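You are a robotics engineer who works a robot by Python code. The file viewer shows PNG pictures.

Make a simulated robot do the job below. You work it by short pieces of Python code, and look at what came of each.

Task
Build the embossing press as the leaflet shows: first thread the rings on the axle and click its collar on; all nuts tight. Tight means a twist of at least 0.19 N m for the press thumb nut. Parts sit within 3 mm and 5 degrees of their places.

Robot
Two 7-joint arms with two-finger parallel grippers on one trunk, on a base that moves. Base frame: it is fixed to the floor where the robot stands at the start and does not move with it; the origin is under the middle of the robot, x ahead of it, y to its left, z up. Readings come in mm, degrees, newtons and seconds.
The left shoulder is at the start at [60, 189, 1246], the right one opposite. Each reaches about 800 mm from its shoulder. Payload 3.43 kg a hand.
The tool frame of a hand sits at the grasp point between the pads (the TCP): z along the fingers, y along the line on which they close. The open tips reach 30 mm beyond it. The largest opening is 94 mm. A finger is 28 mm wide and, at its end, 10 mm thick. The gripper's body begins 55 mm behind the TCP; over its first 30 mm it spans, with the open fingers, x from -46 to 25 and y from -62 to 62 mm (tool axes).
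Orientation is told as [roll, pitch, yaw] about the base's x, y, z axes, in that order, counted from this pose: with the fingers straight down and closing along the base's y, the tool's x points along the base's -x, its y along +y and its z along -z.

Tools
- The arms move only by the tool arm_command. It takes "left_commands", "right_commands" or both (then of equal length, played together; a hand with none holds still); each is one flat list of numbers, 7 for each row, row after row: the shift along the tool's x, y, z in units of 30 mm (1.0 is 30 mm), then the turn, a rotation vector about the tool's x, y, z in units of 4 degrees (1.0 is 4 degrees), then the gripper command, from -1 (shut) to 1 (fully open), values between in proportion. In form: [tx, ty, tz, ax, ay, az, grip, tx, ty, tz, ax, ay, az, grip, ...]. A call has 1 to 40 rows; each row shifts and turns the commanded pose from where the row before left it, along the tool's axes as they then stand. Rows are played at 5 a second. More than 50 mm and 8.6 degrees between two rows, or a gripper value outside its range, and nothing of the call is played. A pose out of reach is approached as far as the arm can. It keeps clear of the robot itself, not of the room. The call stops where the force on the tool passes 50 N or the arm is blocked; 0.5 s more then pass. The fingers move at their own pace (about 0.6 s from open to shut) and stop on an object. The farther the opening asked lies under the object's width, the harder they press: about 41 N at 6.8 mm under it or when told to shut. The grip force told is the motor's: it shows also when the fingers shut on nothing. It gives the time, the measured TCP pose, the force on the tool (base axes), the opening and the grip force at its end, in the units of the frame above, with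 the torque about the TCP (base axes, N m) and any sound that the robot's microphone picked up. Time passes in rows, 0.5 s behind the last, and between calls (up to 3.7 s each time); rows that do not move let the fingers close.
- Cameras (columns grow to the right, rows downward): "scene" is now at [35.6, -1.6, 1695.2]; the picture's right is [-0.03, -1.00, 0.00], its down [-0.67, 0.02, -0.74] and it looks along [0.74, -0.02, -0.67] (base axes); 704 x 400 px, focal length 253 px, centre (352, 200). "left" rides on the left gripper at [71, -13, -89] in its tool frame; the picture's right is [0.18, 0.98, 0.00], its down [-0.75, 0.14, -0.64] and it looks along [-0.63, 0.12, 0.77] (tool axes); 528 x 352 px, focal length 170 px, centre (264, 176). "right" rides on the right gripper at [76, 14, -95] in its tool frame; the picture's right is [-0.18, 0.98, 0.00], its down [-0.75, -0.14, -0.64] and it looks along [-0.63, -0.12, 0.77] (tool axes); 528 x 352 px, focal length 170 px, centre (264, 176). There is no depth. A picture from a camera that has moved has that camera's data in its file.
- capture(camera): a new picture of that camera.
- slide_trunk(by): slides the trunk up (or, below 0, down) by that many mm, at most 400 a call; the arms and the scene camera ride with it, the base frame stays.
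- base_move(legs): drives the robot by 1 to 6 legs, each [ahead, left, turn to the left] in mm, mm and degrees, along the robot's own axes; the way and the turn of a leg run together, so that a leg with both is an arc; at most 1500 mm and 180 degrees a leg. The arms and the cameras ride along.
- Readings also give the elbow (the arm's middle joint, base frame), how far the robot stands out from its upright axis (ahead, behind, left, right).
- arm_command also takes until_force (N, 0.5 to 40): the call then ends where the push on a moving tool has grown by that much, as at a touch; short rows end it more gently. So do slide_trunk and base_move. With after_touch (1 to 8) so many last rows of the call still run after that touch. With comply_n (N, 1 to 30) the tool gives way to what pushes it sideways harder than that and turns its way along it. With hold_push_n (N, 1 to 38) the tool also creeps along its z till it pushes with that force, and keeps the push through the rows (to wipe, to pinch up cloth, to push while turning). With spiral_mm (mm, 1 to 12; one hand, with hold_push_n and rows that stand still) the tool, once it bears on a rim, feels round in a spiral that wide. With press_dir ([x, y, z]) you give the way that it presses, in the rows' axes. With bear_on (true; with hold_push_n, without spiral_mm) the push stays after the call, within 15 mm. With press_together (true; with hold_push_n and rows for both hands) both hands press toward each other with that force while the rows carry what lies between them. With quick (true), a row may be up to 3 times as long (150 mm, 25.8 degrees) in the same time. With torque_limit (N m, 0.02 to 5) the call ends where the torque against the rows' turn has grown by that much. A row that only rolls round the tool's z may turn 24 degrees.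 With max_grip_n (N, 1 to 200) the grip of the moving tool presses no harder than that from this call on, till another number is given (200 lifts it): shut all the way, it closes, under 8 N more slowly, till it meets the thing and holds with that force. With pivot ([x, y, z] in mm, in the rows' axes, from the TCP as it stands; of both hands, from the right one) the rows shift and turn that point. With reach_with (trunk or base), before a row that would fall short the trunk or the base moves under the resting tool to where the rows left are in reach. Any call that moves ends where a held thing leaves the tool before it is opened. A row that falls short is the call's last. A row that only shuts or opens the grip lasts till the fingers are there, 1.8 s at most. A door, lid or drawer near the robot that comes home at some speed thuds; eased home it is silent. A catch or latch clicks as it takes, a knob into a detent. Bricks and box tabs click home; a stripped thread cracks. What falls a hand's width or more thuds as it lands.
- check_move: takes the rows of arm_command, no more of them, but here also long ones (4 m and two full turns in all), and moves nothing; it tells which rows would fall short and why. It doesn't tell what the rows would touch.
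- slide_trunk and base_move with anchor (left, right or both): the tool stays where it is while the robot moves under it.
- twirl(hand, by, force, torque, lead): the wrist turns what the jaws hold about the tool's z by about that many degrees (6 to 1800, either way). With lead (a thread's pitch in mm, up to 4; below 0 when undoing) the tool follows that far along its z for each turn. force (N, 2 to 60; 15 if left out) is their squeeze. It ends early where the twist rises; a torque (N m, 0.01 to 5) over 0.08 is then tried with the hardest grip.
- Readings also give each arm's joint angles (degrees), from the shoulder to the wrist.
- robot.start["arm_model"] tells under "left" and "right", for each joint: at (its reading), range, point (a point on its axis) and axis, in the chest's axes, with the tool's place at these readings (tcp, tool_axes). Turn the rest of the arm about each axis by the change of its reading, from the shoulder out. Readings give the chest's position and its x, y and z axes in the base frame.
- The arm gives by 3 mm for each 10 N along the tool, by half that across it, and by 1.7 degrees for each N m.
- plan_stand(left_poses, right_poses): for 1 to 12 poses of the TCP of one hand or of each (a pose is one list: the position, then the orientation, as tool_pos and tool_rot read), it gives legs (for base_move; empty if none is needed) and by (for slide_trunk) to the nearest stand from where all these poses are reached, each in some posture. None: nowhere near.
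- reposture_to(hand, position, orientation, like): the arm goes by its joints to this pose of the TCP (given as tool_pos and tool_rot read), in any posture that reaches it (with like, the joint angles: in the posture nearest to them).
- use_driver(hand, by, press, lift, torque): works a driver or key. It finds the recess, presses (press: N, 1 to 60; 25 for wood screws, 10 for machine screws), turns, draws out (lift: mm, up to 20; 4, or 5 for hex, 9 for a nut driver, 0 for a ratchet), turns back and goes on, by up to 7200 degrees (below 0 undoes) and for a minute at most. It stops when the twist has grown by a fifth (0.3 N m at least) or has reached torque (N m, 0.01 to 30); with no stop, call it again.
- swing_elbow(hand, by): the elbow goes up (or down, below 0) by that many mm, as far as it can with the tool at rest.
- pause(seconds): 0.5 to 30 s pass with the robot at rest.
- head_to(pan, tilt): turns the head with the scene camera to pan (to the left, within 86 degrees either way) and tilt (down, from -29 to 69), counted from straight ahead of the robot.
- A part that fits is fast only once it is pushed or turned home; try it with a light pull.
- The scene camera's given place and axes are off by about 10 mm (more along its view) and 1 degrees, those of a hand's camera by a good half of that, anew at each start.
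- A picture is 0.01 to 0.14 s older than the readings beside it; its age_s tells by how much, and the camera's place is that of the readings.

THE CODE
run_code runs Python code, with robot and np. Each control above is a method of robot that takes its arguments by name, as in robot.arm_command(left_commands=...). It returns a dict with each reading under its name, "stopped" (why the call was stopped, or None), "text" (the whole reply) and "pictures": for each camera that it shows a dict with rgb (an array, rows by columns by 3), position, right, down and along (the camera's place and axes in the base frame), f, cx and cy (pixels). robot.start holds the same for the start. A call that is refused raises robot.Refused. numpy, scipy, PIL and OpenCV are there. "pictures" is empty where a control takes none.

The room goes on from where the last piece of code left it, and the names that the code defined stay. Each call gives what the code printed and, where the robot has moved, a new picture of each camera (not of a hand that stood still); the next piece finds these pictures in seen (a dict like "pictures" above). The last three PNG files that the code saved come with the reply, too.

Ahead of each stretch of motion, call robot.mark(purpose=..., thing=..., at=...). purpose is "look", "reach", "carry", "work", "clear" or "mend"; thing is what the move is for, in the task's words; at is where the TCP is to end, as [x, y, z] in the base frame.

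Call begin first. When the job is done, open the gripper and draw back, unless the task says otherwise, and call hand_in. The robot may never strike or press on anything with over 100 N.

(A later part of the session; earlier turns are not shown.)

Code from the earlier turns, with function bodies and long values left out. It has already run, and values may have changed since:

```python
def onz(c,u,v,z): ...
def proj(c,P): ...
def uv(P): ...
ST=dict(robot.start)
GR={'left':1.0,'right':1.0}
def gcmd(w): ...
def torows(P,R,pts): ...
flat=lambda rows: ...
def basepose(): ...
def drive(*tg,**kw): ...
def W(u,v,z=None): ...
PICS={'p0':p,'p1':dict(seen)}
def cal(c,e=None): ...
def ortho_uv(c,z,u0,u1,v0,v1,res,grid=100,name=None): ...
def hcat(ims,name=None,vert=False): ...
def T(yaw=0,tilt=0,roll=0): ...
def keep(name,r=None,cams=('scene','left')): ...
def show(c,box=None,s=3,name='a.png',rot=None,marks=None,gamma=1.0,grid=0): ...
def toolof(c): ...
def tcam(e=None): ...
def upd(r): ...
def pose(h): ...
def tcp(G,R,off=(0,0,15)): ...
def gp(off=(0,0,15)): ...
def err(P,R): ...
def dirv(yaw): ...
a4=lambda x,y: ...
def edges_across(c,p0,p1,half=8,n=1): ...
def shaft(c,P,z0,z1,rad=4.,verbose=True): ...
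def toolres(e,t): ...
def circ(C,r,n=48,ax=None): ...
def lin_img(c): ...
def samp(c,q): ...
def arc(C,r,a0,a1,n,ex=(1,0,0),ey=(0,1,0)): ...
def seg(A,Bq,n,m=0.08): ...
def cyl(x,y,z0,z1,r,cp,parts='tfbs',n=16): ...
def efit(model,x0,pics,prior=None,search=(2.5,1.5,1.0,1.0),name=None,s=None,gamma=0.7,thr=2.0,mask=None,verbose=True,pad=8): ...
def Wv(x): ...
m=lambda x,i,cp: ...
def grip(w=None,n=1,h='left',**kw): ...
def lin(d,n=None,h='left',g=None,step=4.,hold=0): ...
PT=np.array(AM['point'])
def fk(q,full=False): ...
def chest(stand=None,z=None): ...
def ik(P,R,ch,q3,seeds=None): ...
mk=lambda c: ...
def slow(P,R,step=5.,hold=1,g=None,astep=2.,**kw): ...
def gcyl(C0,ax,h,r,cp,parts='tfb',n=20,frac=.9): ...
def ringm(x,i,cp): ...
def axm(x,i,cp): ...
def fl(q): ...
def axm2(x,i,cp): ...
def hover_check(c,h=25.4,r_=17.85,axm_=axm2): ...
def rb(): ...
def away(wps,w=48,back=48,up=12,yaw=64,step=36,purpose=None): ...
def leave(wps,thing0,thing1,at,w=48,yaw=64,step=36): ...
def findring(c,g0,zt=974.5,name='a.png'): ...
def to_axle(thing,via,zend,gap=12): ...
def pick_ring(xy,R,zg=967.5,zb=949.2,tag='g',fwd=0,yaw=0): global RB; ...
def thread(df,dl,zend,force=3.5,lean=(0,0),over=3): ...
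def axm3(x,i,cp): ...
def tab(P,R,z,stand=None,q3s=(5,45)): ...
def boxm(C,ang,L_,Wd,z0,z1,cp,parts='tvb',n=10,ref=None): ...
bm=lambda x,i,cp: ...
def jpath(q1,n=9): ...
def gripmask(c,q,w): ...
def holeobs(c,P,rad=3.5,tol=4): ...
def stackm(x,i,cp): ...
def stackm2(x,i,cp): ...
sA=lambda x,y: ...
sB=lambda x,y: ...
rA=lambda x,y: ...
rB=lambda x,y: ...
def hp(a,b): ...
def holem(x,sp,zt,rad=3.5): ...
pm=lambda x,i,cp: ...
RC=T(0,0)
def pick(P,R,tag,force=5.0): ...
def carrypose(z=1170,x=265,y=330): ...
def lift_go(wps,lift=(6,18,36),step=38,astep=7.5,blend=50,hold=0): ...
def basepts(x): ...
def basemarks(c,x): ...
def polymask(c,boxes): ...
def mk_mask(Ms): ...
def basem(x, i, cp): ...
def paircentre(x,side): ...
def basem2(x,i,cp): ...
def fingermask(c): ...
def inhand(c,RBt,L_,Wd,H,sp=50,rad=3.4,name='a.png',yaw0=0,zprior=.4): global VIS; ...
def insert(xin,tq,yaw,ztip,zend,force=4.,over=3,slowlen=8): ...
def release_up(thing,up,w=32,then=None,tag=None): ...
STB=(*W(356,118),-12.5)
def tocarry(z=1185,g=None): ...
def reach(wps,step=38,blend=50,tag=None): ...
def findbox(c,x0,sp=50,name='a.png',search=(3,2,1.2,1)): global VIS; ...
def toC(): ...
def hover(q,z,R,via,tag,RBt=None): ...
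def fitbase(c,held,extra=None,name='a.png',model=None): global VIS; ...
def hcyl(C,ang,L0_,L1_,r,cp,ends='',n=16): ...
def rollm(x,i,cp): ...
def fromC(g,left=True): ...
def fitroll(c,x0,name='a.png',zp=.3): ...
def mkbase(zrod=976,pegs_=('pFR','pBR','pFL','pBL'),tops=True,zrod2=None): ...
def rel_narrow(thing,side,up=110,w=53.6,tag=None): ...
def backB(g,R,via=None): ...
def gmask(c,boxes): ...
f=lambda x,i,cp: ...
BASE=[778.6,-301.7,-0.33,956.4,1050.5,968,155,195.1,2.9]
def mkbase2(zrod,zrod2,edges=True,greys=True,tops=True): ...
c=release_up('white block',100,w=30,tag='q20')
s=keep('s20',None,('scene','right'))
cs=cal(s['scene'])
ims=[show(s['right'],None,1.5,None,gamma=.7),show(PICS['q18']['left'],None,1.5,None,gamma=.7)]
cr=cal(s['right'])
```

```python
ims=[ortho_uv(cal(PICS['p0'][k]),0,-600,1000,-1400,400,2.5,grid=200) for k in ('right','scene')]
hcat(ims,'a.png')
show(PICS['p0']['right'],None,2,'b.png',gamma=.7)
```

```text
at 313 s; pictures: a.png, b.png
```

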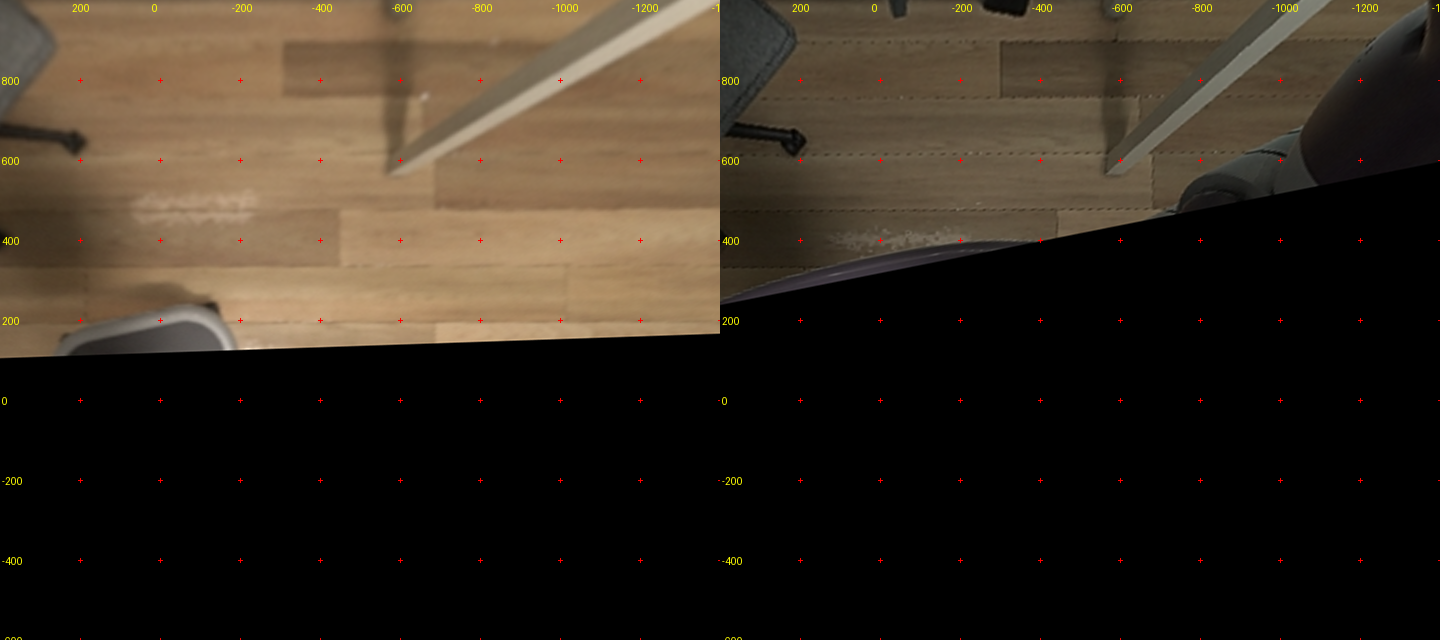

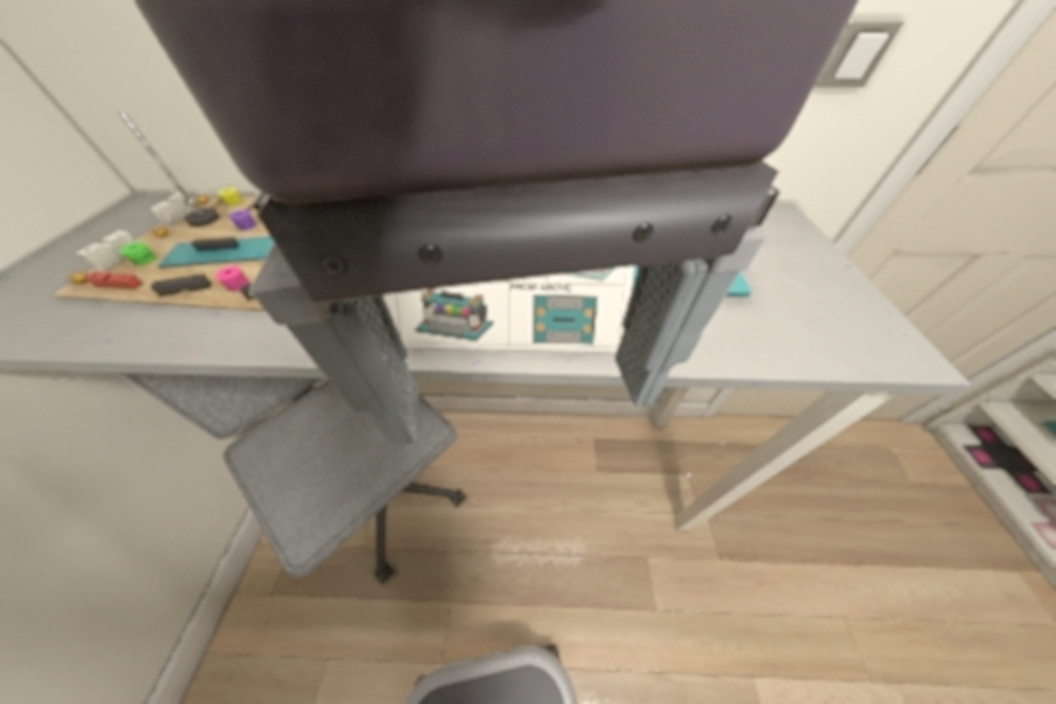

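```python
TIP=(0,0,30)
Rw=T(-2.5,23)
robot.mark(purpose='reach',thing='white block',at=list(map(float,tcp(W(910,688.2,971.4),Rw,TIP))))
backB(gcmd(40),RC,[(W(735,-280,1145),RC)])
c=reach([(W(760,600,1140),T(-2.5,10)),(tcp(W(875,688.2,1050),Rw,TIP),Rw),(tcp(W(896,688.2,1004),Rw,TIP),Rw)],tag='reach_white2',blend=40)
xw=findbox(c,[907.5,688.2,-2.5,72,18,949.2,982.4,3.4],50)
```

```text
t 315.6 stopped: None
  left [479.4, -389.4, 1184.6] [-0.1, 0.1, -12.8] F [0.1, 0.0, -0.3] T [0.0, 0.01, 0.0] w 40.3 gf 0.0 q [34.6, -4.7, 31.2, 124.8, 0.4, 28.9, -35.2]
  | left joints allow a turn about the tool's z of: [130.0, -200.0]
  | stops so far: 1, the hardest at 56 N
t 319.4 stopped: None
  | stops so far: 1, the hardest at 56 N
  base [371.6   33.1  -12.49] [370.0, 33.8, -12.7] chest [371.6, 33.1, 1325.4] out [321.0, 259.0, 386.0, 530.0]
[355.63 112.74   0.  ]
every row is in reach 13
t 323.1 stopped: None
  left [1011.4, 478.2, 1032.4] [0.2, -23.0, -15.3] F [-0.8, -0.4, 0.3] T [-0.03, 0.0, 0.02] w 40.3 gf 0.0 q [45.1, 72.4, 11.8, 42.0, 26.2, 40.8, -65.9]
  | left joints allow a turn about the tool's z of: [110.0, -240.0]
  | stops so far: 1, the hardest at 56 N
  miss uvz [ 2.38 -0.34  2.63] deg [ 0.09 -0.06 -0.11] | reading-cam [-3.24 -1.94 -1.84]
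fit [910.09 688.86  -2.71  72.36  18.06 949.34 982.65   3.23] sd [0.22 0.04 0.1  0.18 0.09 0.24 0.18 0.06] n [124] rms 0.2
at 323 s; pictures: scene, right, left, a.png
```

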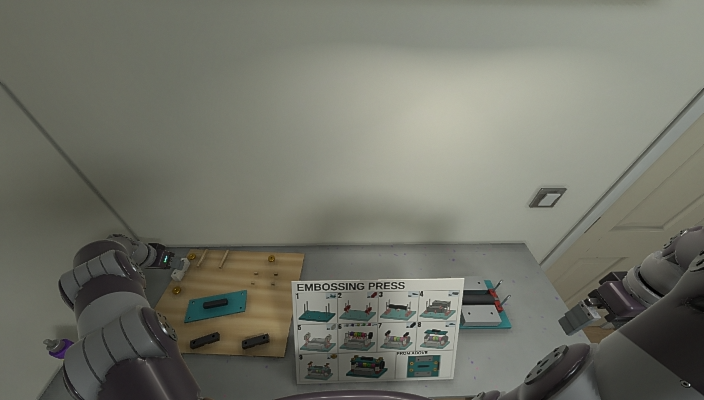

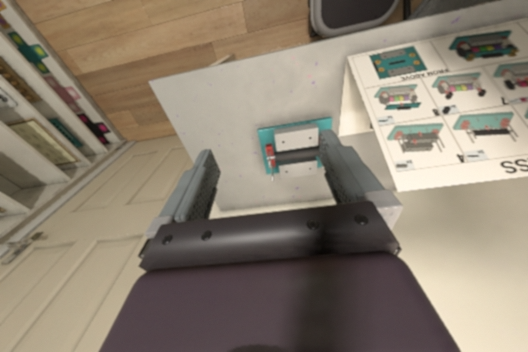

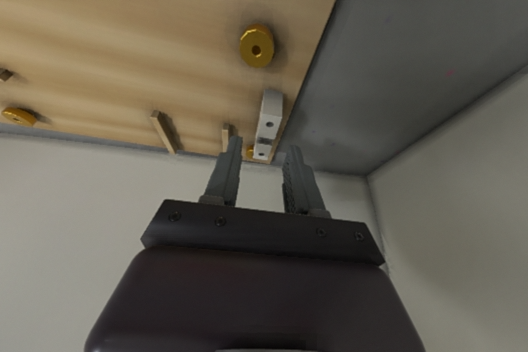

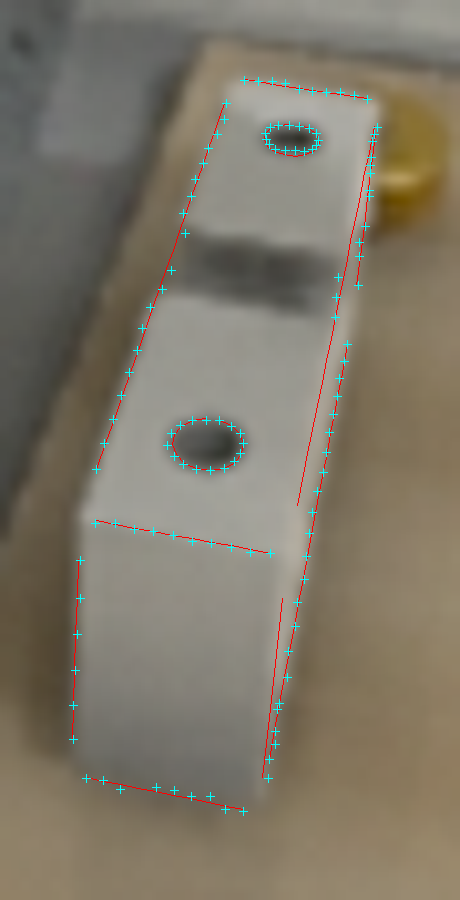

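```python
Rw=T(xw[2],23)
Pg=tcp(W(xw[0]+2,xw[1],982.6-11),Rw,TIP)
Pt,Rt=pose('left');t_=robot.check_move(left_commands=flat(torows(Pt,Rt,[(Pg,Rw,GR['left'])])))['text'];print(t_);assert t_.startswith('every')
c=pick(Pg,Rw,'white2')
Pt,Rt=pose('left');RB=Rt.T@(W(xw[0],xw[1],949.3)-Pt);print(RB);RB[1]=0
xi=inhand(c,RB,72,18,33,50,3.4,zprior=.5)
```

```text
every row is in reach
t 325.2 stopped: None
  left [1026.9, 476.2, 998.2] [-0.1, -23.0, -15.2] F [0.2, 0.0, -0.8] T [0.0, 0.0, 0.0] w 40.3 gf 0.1 q [44.0, 83.6, 6.6, 33.2, 24.6, 43.0, -62.9]
  | left joints allow a turn about the tool's z of: [110.0, -230.0]
  | stops so far: 1, the hardest at 56 N
  miss uvz [ 0.07 -1.81 -0.76] deg [0.13 0.05 0.06] | reading-cam [-1.04 -0.21 -0.26]
t 325.7 stopped: None
  left [1025.8, 475.1, 997.6] [-0.1, -23.0, -15.2] F [0.2, -0.2, 0.1] T [0.0, 0.01, -0.02] w 17.5 gf 41.3 q [44.0, 83.7, 6.5, 33.1, 24.5, 43.1, -62.7]
  | left joints allow a turn about the tool's z of: [110.0, -230.0]
  | stops so far: 1, the hardest at 56 N
[10.3   2.13 48.96]
fit [908.83 686.26  -2.85 949.51  72.    18.2   32.93   3.26] sd [0.29 0.08 0.14 0.28 0.18 0.12 0.15 0.06] n [66] rms 0.23
pred [909.99 686.74 949.3 ] -2.66 in tool [11.26 -0.53 48.32]
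at 326 s; pictures: scene, left, a.png
```

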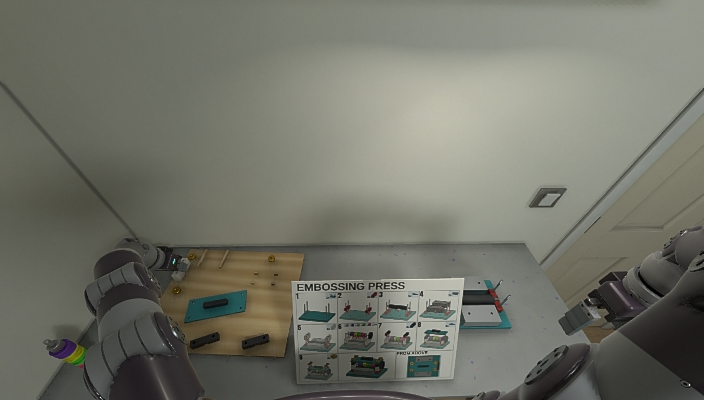

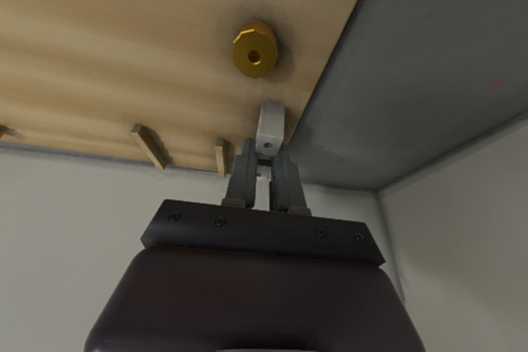

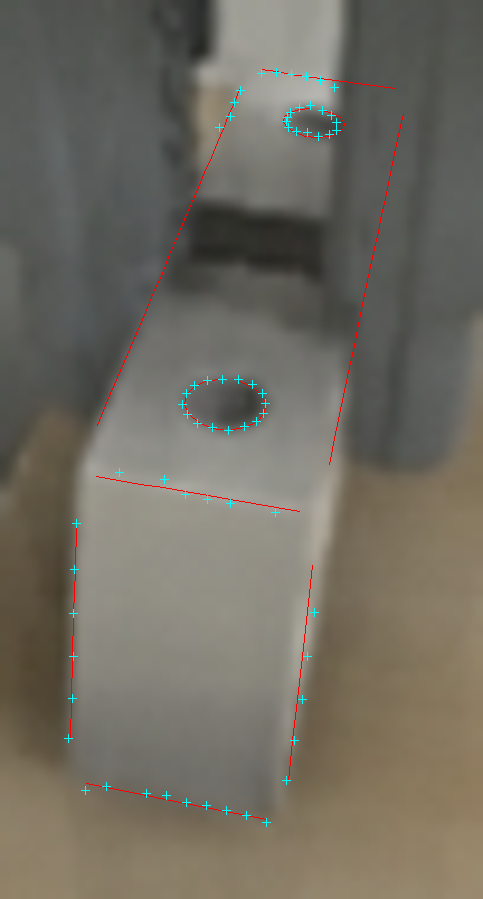

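```python
Pt,Rt=toolof(c);RB=Rt.T@(W(xi[0],xi[1],xi[3])-Pt)
Rw0=T(-0.3,23)
robot.mark(purpose='carry',thing='white block',at=list(map(float,tcp(W(778.2,-376.7,976),Rw0,RB))))
r=lift_go([(W(840,660,1090),Rw),(carrypose(1185),T(0,5))],hold=1)
assert ST['left_grip_width']>15
STC2=(*W(150,-605),-12.5)
r=drive(STC2);print(uv(np.array([*basepose()[:2],0])))
```

```text
every row is in reach 16
t 329.3 stopped: None
  left [698.9, 297.2, 1182.4] [-0.1, -5.1, -12.3] F [-0.3, 0.4, -0.1] T [-0.01, 0.03, -0.02] w 17.5 gf 41.2 q [37.7, -5.2, 29.2, 129.7, 8.5, 22.5, -45.3]
  | left joints allow a turn about the tool's z of: [120.0, -220.0]
  | stops so far: 1, the hardest at 56 N
  miss uvz [-1.25  0.66 -0.73] deg [-0.17 -0.09  0.04] | reading-cam [-1.13  0.12 -1.87]
t 333.5 stopped: None
  | stops so far: 1, the hardest at 56 N
  base [  18.   -622.6   -12.66] [13.9, -622.5, -12.5] chest [18.0, -622.6, 1325.7] out [304.0, 261.0, 386.0, 532.0]
[ 152.33 -603.95    0.  ]
at 334 s; pictures: scene, right, left
```

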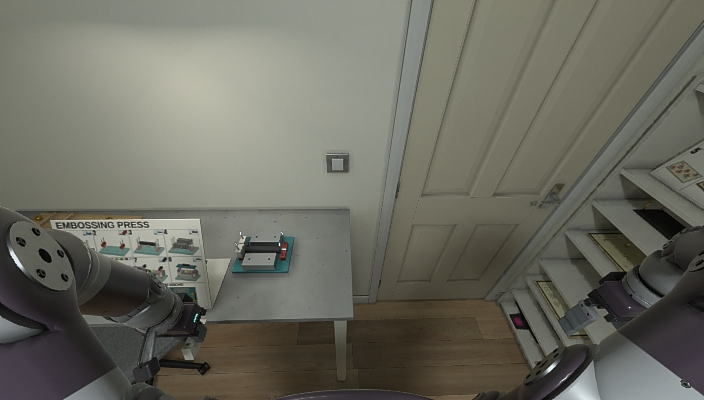

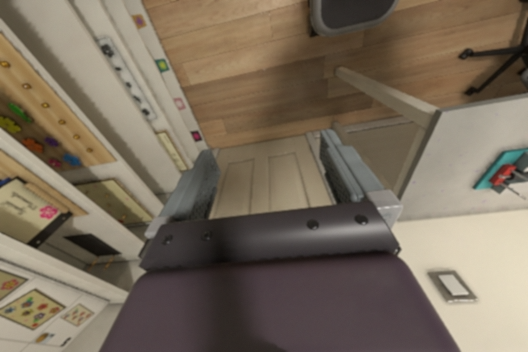

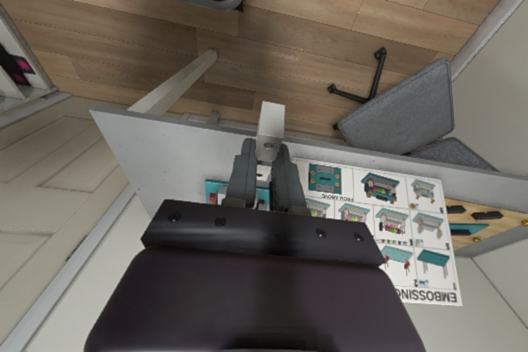

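```python
c=hover(paircentre(BASE,'R'),1060,Rw0,[(W(640,-345,1160),T(0,12))],'q21')
xi=inhand(c,RB,72,18,33,50,3.3,name='b.png',zprior=.3)
def heldmask(c,x,L_,Wd,H):
    return gmask(c,[(x[0],x[1],L_/2,Wd/2,x[3],x[3]+H)])
xb=fitbase(c,[],extra=heldmask(c,xi,72,18,33),model=mkbase2(976,1010))
print(uv(np.array([*paircentre(xb,'R'),0])))
```

```text
every row is in reach 17
t 337.4 stopped: None
  left [668.5, -534.9, 1109.3] [0.0, -22.7, -12.6] F [0.2, -0.7, 0.0] T [-0.03, 0.04, 0.0] w 17.5 gf 40.6 q [4.9, 45.3, 19.0, 73.4, 5.8, 19.6, -9.9]
  | left joints allow a turn about the tool's z of: [160.0, -180.0]
  | stops so far: 1, the hardest at 56 N
  miss uvz [ 0.23 -1.37  0.3 ] deg [0.1  0.21 0.23] | reading-cam [-1.44  0.29  0.12]
fit [ 777.94 -377.73    0.17 1060.18   71.75   17.97   33.3     3.26] sd [0.23 0.07 0.12 0.22 0.17 0.12 0.12 0.06] n [75] rms 0.25
pred [ 778.21 -377.99 1060.27] -0.09 in tool [11.54 -0.27 48.29]
fit [ 778.86 -301.46   -0.69  956.99 1050.73  968.    155.61  195.25    2.87] sd [0.08 0.07 0.04 0.14 0.18 1.   0.2  0.2  0.03] n [170] rms 0.25
[ 777.95 -376.45    0.  ]
at 337 s; pictures: scene, left, b.png, a.png
```

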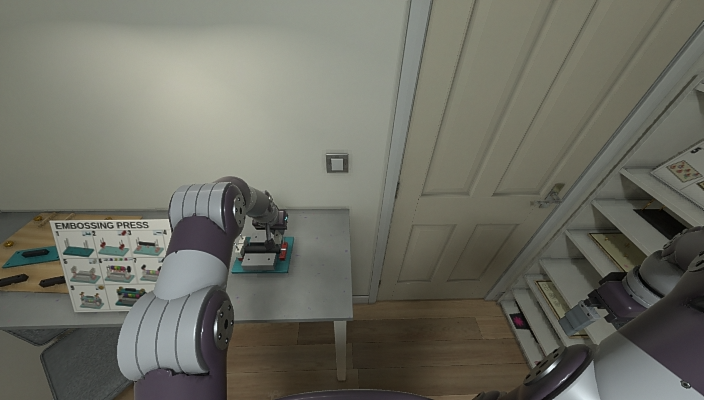

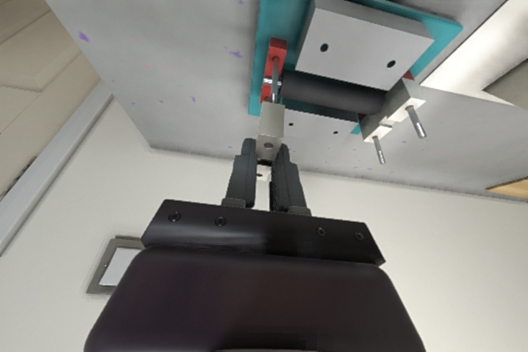

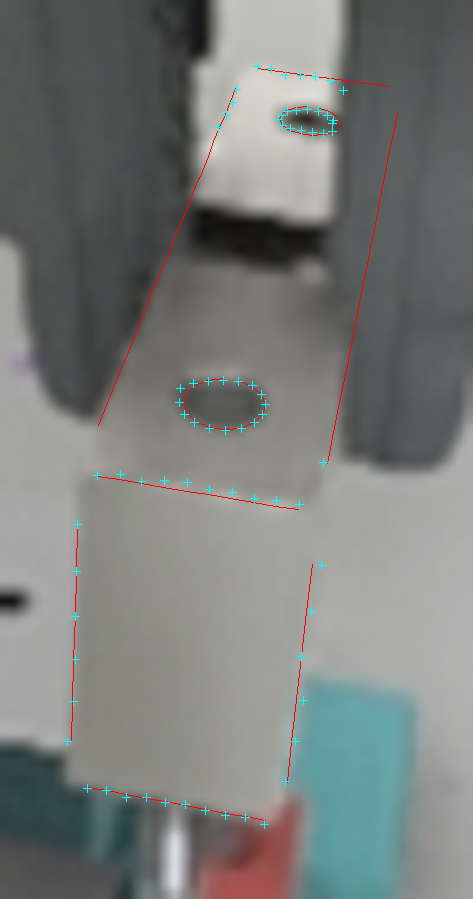

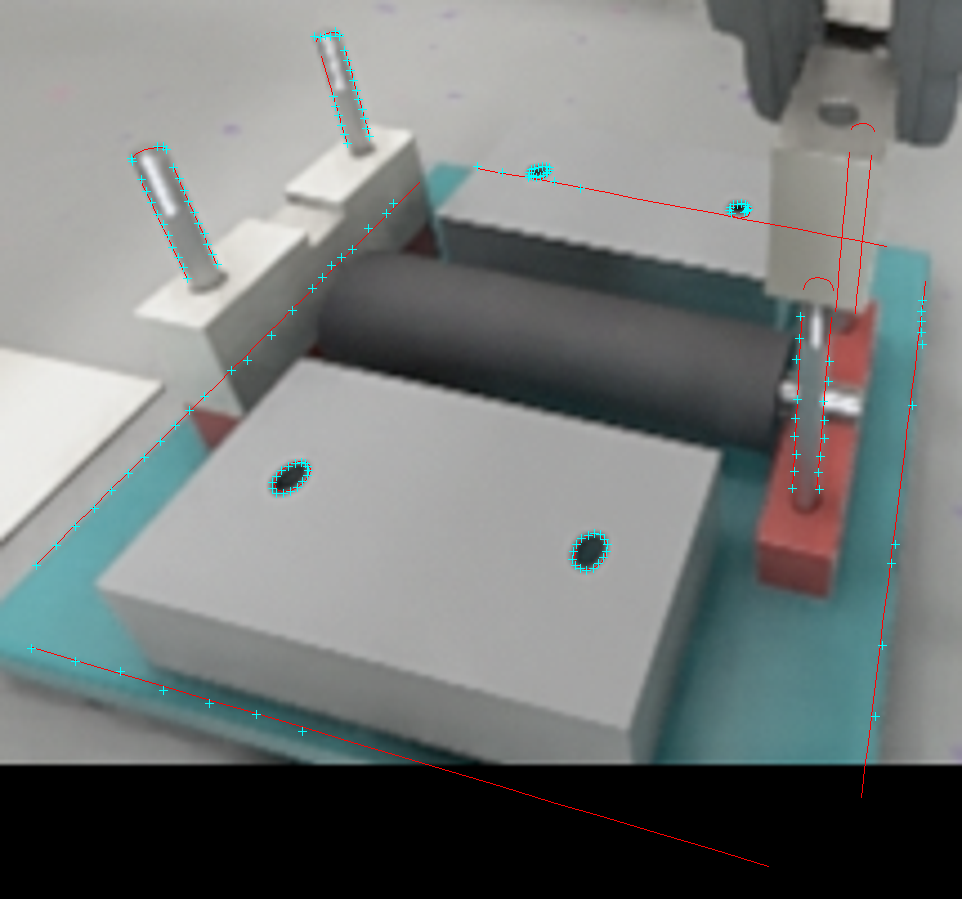

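```python
xi_=xi.copy();xi_[2]=0.0;xi_[0]=778.05
r=insert(xi_,[778.3,-376.45],-0.35,1052.5,976,force=4)
```

```text
t 342.8 stopped: stopped in row 25 (left hand): the force on the tool changed by as much as was asked; the commanded pose now lies on the row's line, as far along as the tool got
  left [669.8, -534.2, 1025.4] [0.0, -23.2, -13.1] F [0.3, -0.6, 0.3] T [0.01, 0.0, -0.02] w 17.5 gf 40.7 q [5.1, 55.8, 21.7, 67.2, 10.0, 12.5, -14.9]
  | left joints allow a turn about the tool's z of: [160.0, -190.0]
  | stops so far: 1, the hardest at 56 N
  | stopped in row 25 (left hand): the force on the tool changed by as much as was asked; the commanded pose now lies on the row's line, as far along as the tool got
part bottom at [ 778.99 -377.91  976.73]
at 343 s; pictures: scene, left
```

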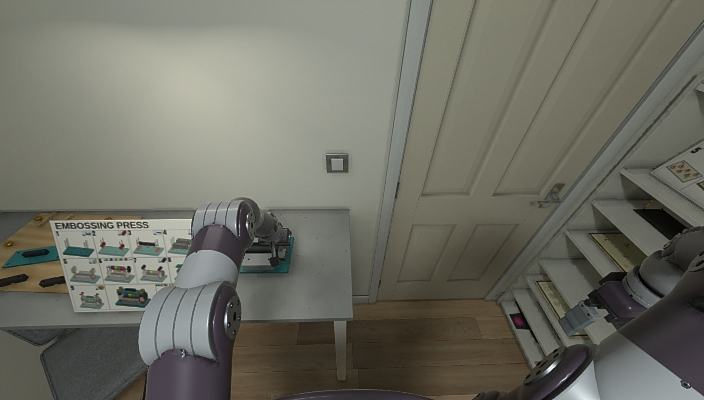

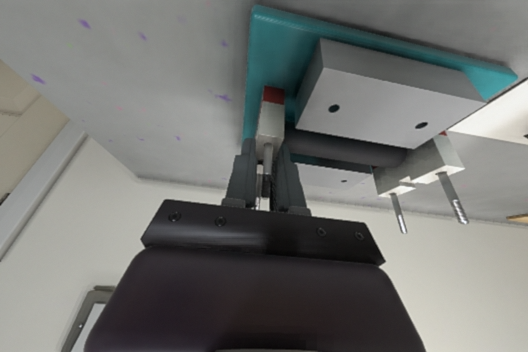

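```python
c=release_up('white block',100,w=30,tag='q22')
xwR=findbox(c,[778.3,-376.5,-.3,72,18,976,1009,3.4],0,name=None)
xwL=findbox(c,[779.2,-226.6,-.3,72,18,976,1009,3.4],0,name=None)
show(c,(220,0,460,190),6,'a.png',gamma=.7)
show(PICS['q18']['left'],(300,100,528,300),6,'b.png',gamma=1.2)
```

```text
t 345.1 stopped: None
  left [668.7, -533.8, 1125.9] [0.1, -23.0, -13.0] F [0.1, 0.5, -0.4] T [0.04, 0.01, -0.01] w 30.2 gf 0.1 q [5.1, 43.1, 19.1, 73.9, 6.0, 21.0, -10.7]
  | left joints allow a turn about the tool's z of: [160.0, -180.0]
  | stops so far: 1, the hardest at 56 N
fit [ 778.14 -375.87   -0.12   72.04   18.63  975.9  1009.2     3.4 ] sd [0.15 0.05 0.12 0.17 0.09 0.24 0.21 0.2 ] n [82] rms 0.17
fit [ 779.23 -226.3    -0.14   71.73   18.2   975.67 1009.3     3.4 ] sd [0.15 0.19 0.15 0.16 0.13 0.24 0.2  0.2 ] n [94] rms 0.2
at 345 s; pictures: scene, left, a.png, b.png
```

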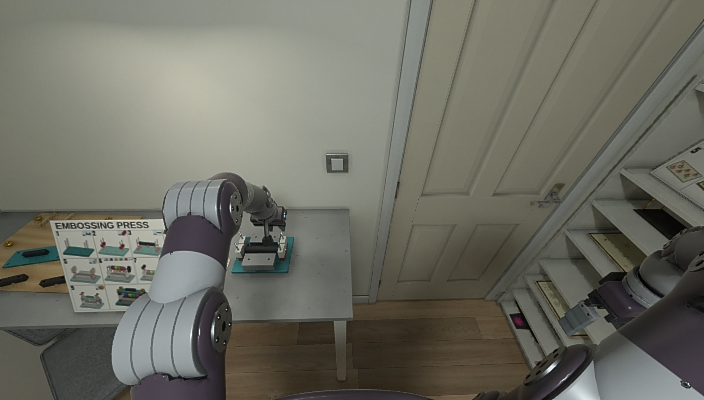

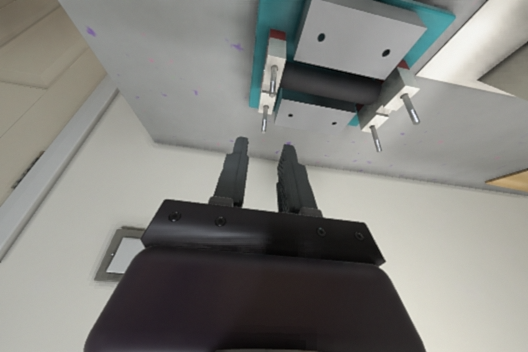

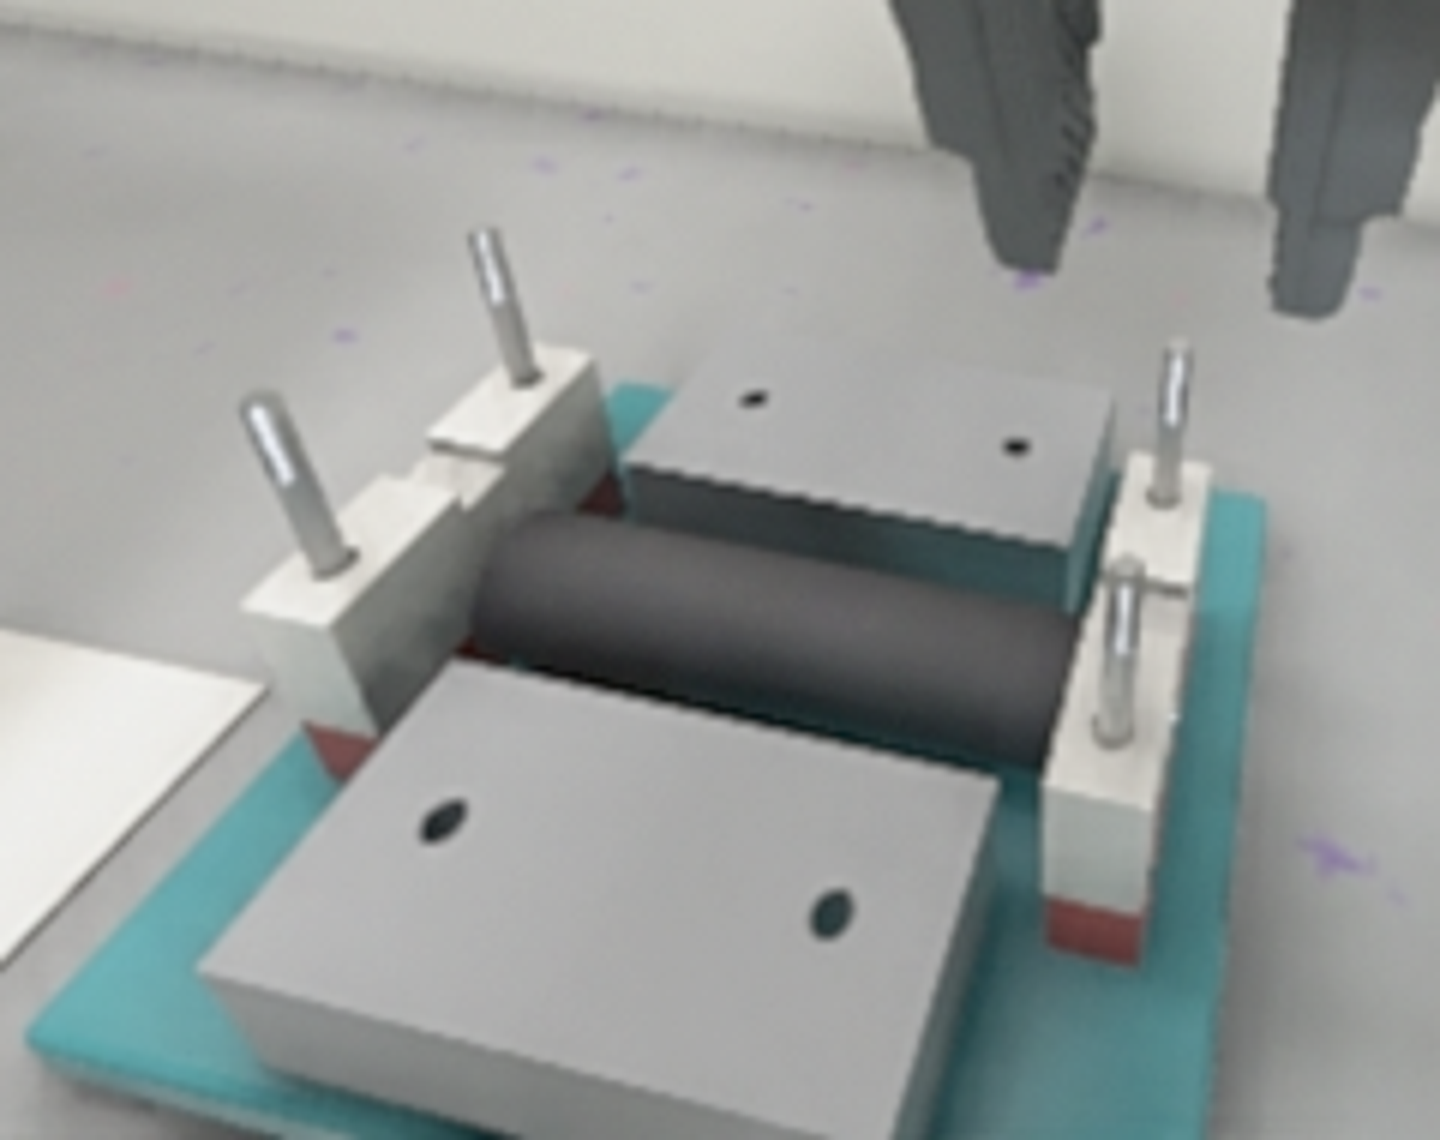

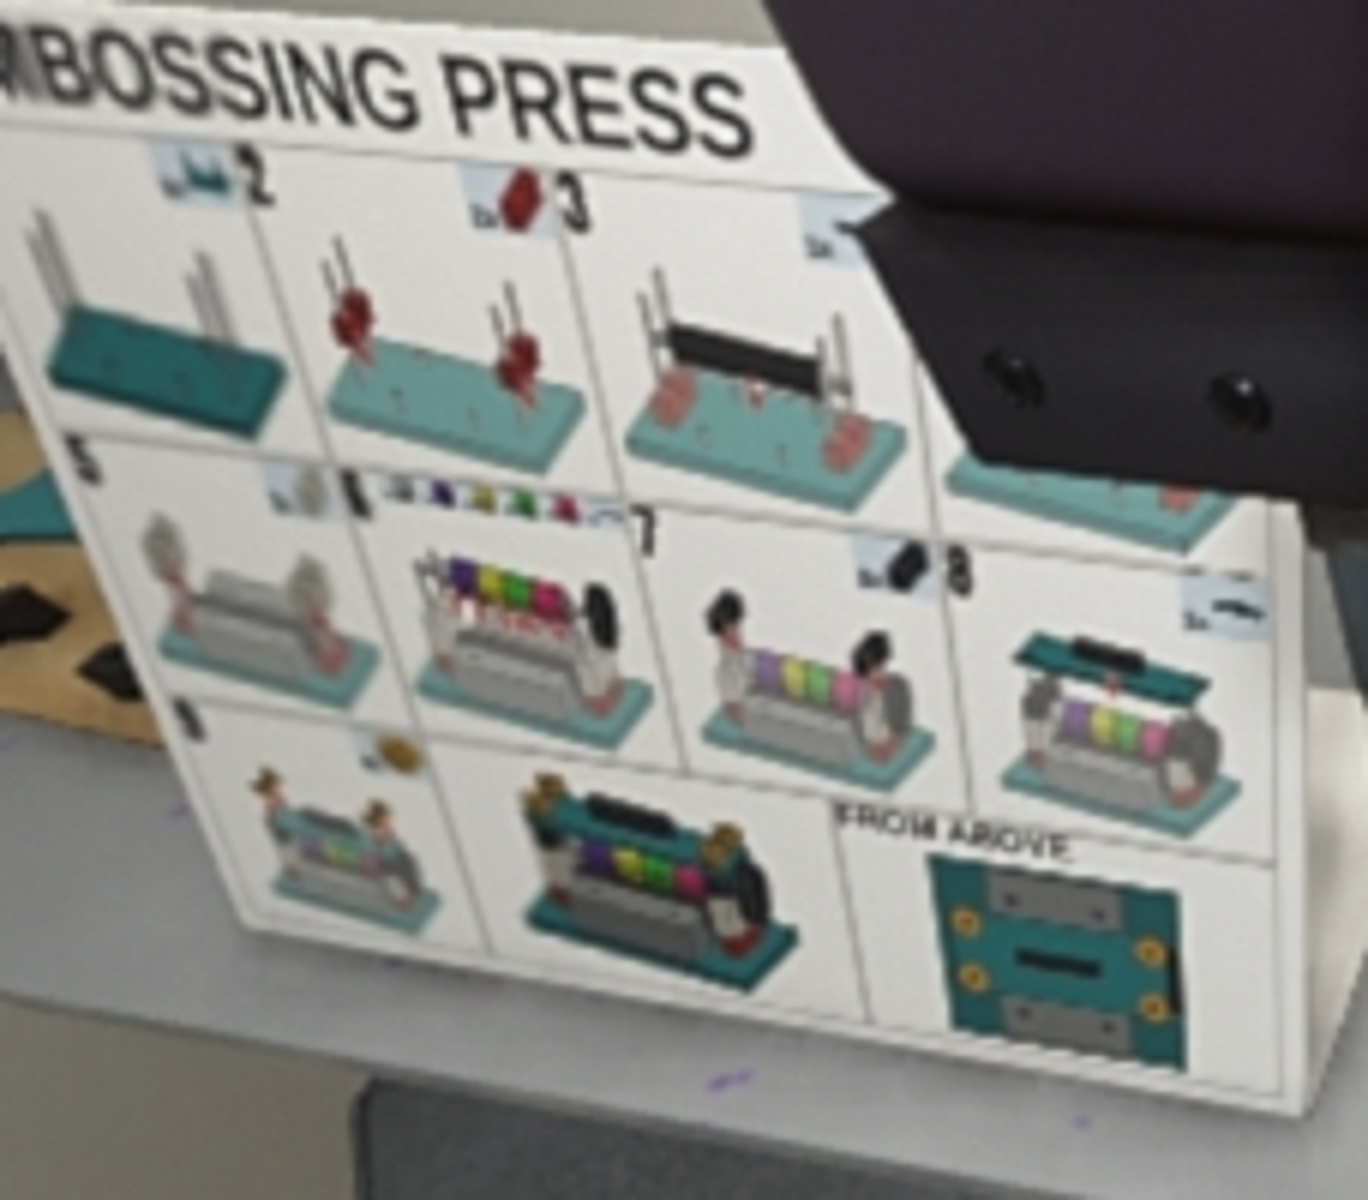

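```python
print(PT[:2])
GOFF=(0,0,19)
sh=np.array([356+60,118+189]);Aq=np.array([626,785.5]);d=Aq-sh;az=np.degrees(np.arctan2(d[1],d[0]));rA_=np.linalg.norm(d);print(az,rA_)
def polar(az,r,z,sh=sh): return W(sh[0]+r*np.cos(np.radians(az)),sh[1]+r*np.sin(np.radians(az)),z)
for zc in (1325,1280):
  for a,r_,z,tl in ((34.5,249,1185,0),(45,315,1150,20),(56,380,1110,45),(az,440,1055,70),(az,rA_-18,1041.7,70),(az,rA_-18,1090,70),(az,420,1150,45)):
    print(zc,round(a),r_,z,tl,tab(polar(a,r_,z),T(a,tl),zc,STB,(30,55)))
Rp=T(89.67,-20)
for st in ((285,-605),(240,-605),(285,-520)):
  print(st,[tab(tcp(W(778.7,-306.8,z),Rp,GOFF),Rp,1325,(*W(*st),-12.5),(20,)) for z in (1009,1100)])
show(PICS['back_pink ring']['left'],None,2.6,'a.png',gamma=.7)
```

```text
[[ 59.4 188.3 -99.5]
 [ 59.4 188.2   0.5]]
66.30470013265439 522.5535857689621
1325 34 249 1185 0 [[35, -4, 30, 125, 0, 28, 0]]
1325 45 315 1150 20 [[45, 6, 30, 128, 0, -4, 0], [45, -12, 55, 112, 0, 5, 0]]
1325 56 380 1110 45 [[56, 26, 30, 128, 0, -49, 0], [56, 9, 55, 112, 0, -41, 0]]
1325 66 440 1055 70 [[66, 55, 30, 111, 0, -86, 0], [66, 40, 55, 94, 0, -79, 0]]
1325 66 504.5535857689621 1041.7 70 [[66, 57, 30, 96, 0, -73, 0], [66, 44, 55, 77, 0, -67, 0]]
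1325 66 504.5535857689621 1090 70 [[66, 48, 30, 103, 0, -70, 0], [66, 34, 55, 85, 0, -64, 0]]
1325 66 420 1150 45 [[66, 19, 30, 121, 0, -35, 0], [66, 2, 55, 105, 0, -27, 0]]
1280 34 249 1185 0 [[35, -12, 30, 122, 0, 40, 0]]
1280 45 315 1150 20 [[45, -4, 30, 126, 0, 8, 0]]
1280 56 380 1110 45 [[56, 15, 30, 130, 0, -40, 0], [56, -3, 55, 114, 0, -31, 0]]
1280 66 440 1055 70 [[66, 46, 30, 117, 0, -83, 0], [66, 30, 55, 101, 0, -76, 0]]
1280 66 504.5535857689621 1041.7 70 [[66, 49, 30, 102, 0, -71, 0], [66, 35, 55, 84, 0, -64, 0]]
1280 66 504.5535857689621 1090 70 [[66, 39, 30, 107, 0, -66, 0], [66, 25, 55, 90, 0, -59, 0]]
1280 66 420 1150 45 [[66, 9, 30, 121, 0, -25, 0], [66, -7, 55, 105, 0, -18, 0]]
(285, -605) [[[23, 55, 20, 71, 26, 46, 46]], [[23, 42, 20, 75, 23, 53, 51]]]
(240, -605) [[[21, 62, 20, 54, 23, 54, 53]], []]
(285, -520) [[[13, 52, 20, 80, 33, 38, 49]], [[13, 39, 20, 83, 27, 46, 56]]]
at 345 s; pictures: a.png
```

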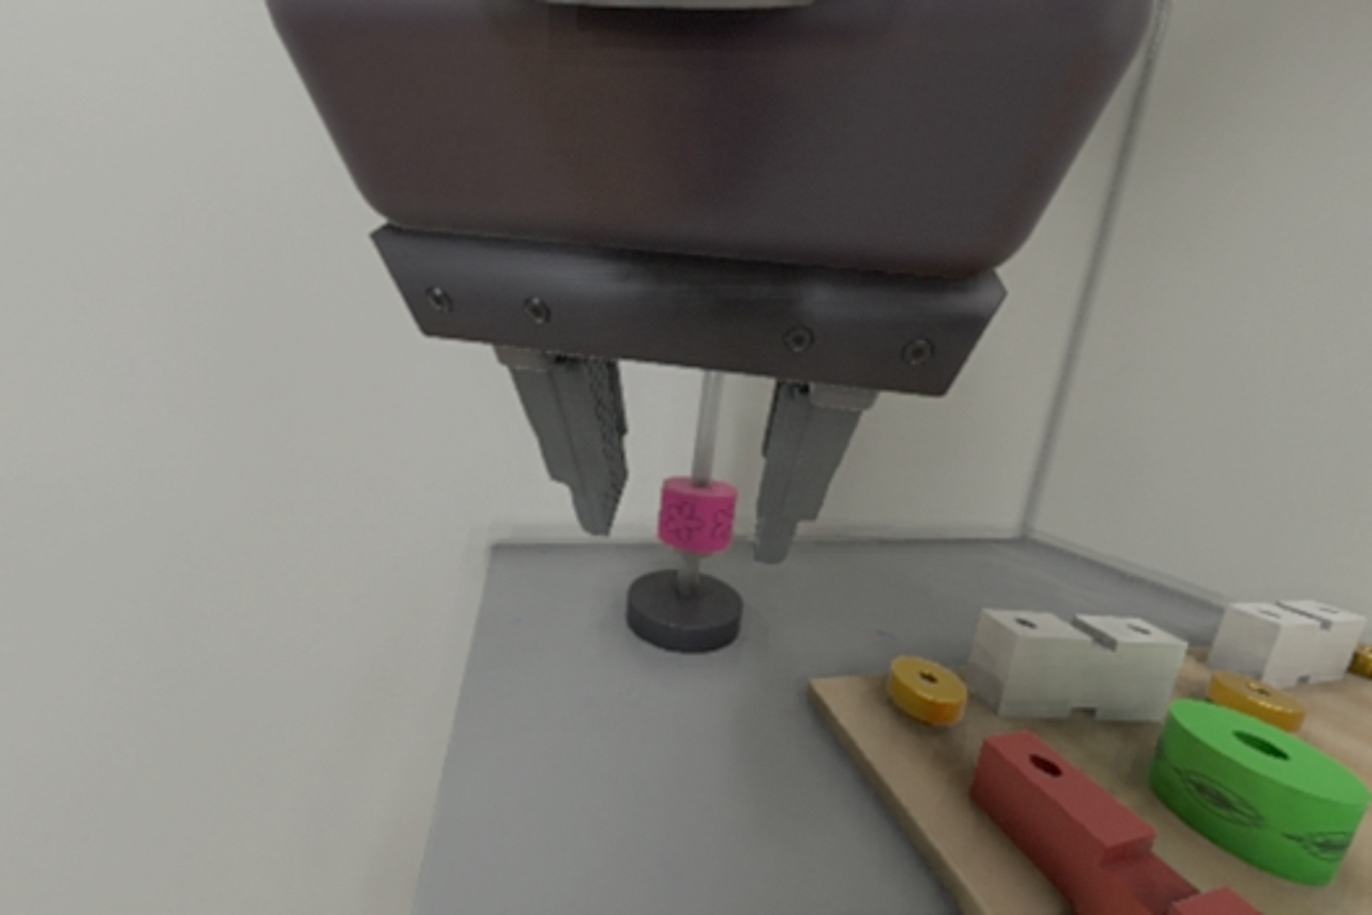

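```python
def wristmarks(cs,P,R,az):
    w=P-205*R[:,2];e=dirv(az+90);f_=dirv(az);out=[(proj(cs,np.array([w-60*e,w+60*e])),(255,0,0)),(proj(cs,np.array([w,P])),(0,255,0))]
    for s_ in (-50,50): out.append((proj(cs,np.array([w+s_*e+40*(np.cos(t)*f_+np.sin(t)*np.array([0,0,1])) for t in np.linspace(0,6.29,30)])),(255,255,0)))
    return out
ims=[]
for k,az_ in (('q19',23.5),('q21',4.9),('q13',12.7)):
    s=PICS[k]['scene'];cs=cal(s);P_,R_=s['tcp']
    ims.append(show(s,(150,160,310,320),3.2,None,gamma=.7,marks=wristmarks(cs,P_,R_,az_)+[(proj(cs,np.array([W(724,-177,1202),W(573,-177,940)])),(0,255,255))]))
hcat(ims,'a.png')
s=PICS['p0']['scene'];cs=cal(s)
show(s,(360,150,560,320),7,'b.png',gamma=.7)
show(PICS['q20']['left'],(280,0,528,260),4,'c.png',gamma=.8)
```

```text
at 345 s; pictures: a.png, b.png, c.png
```

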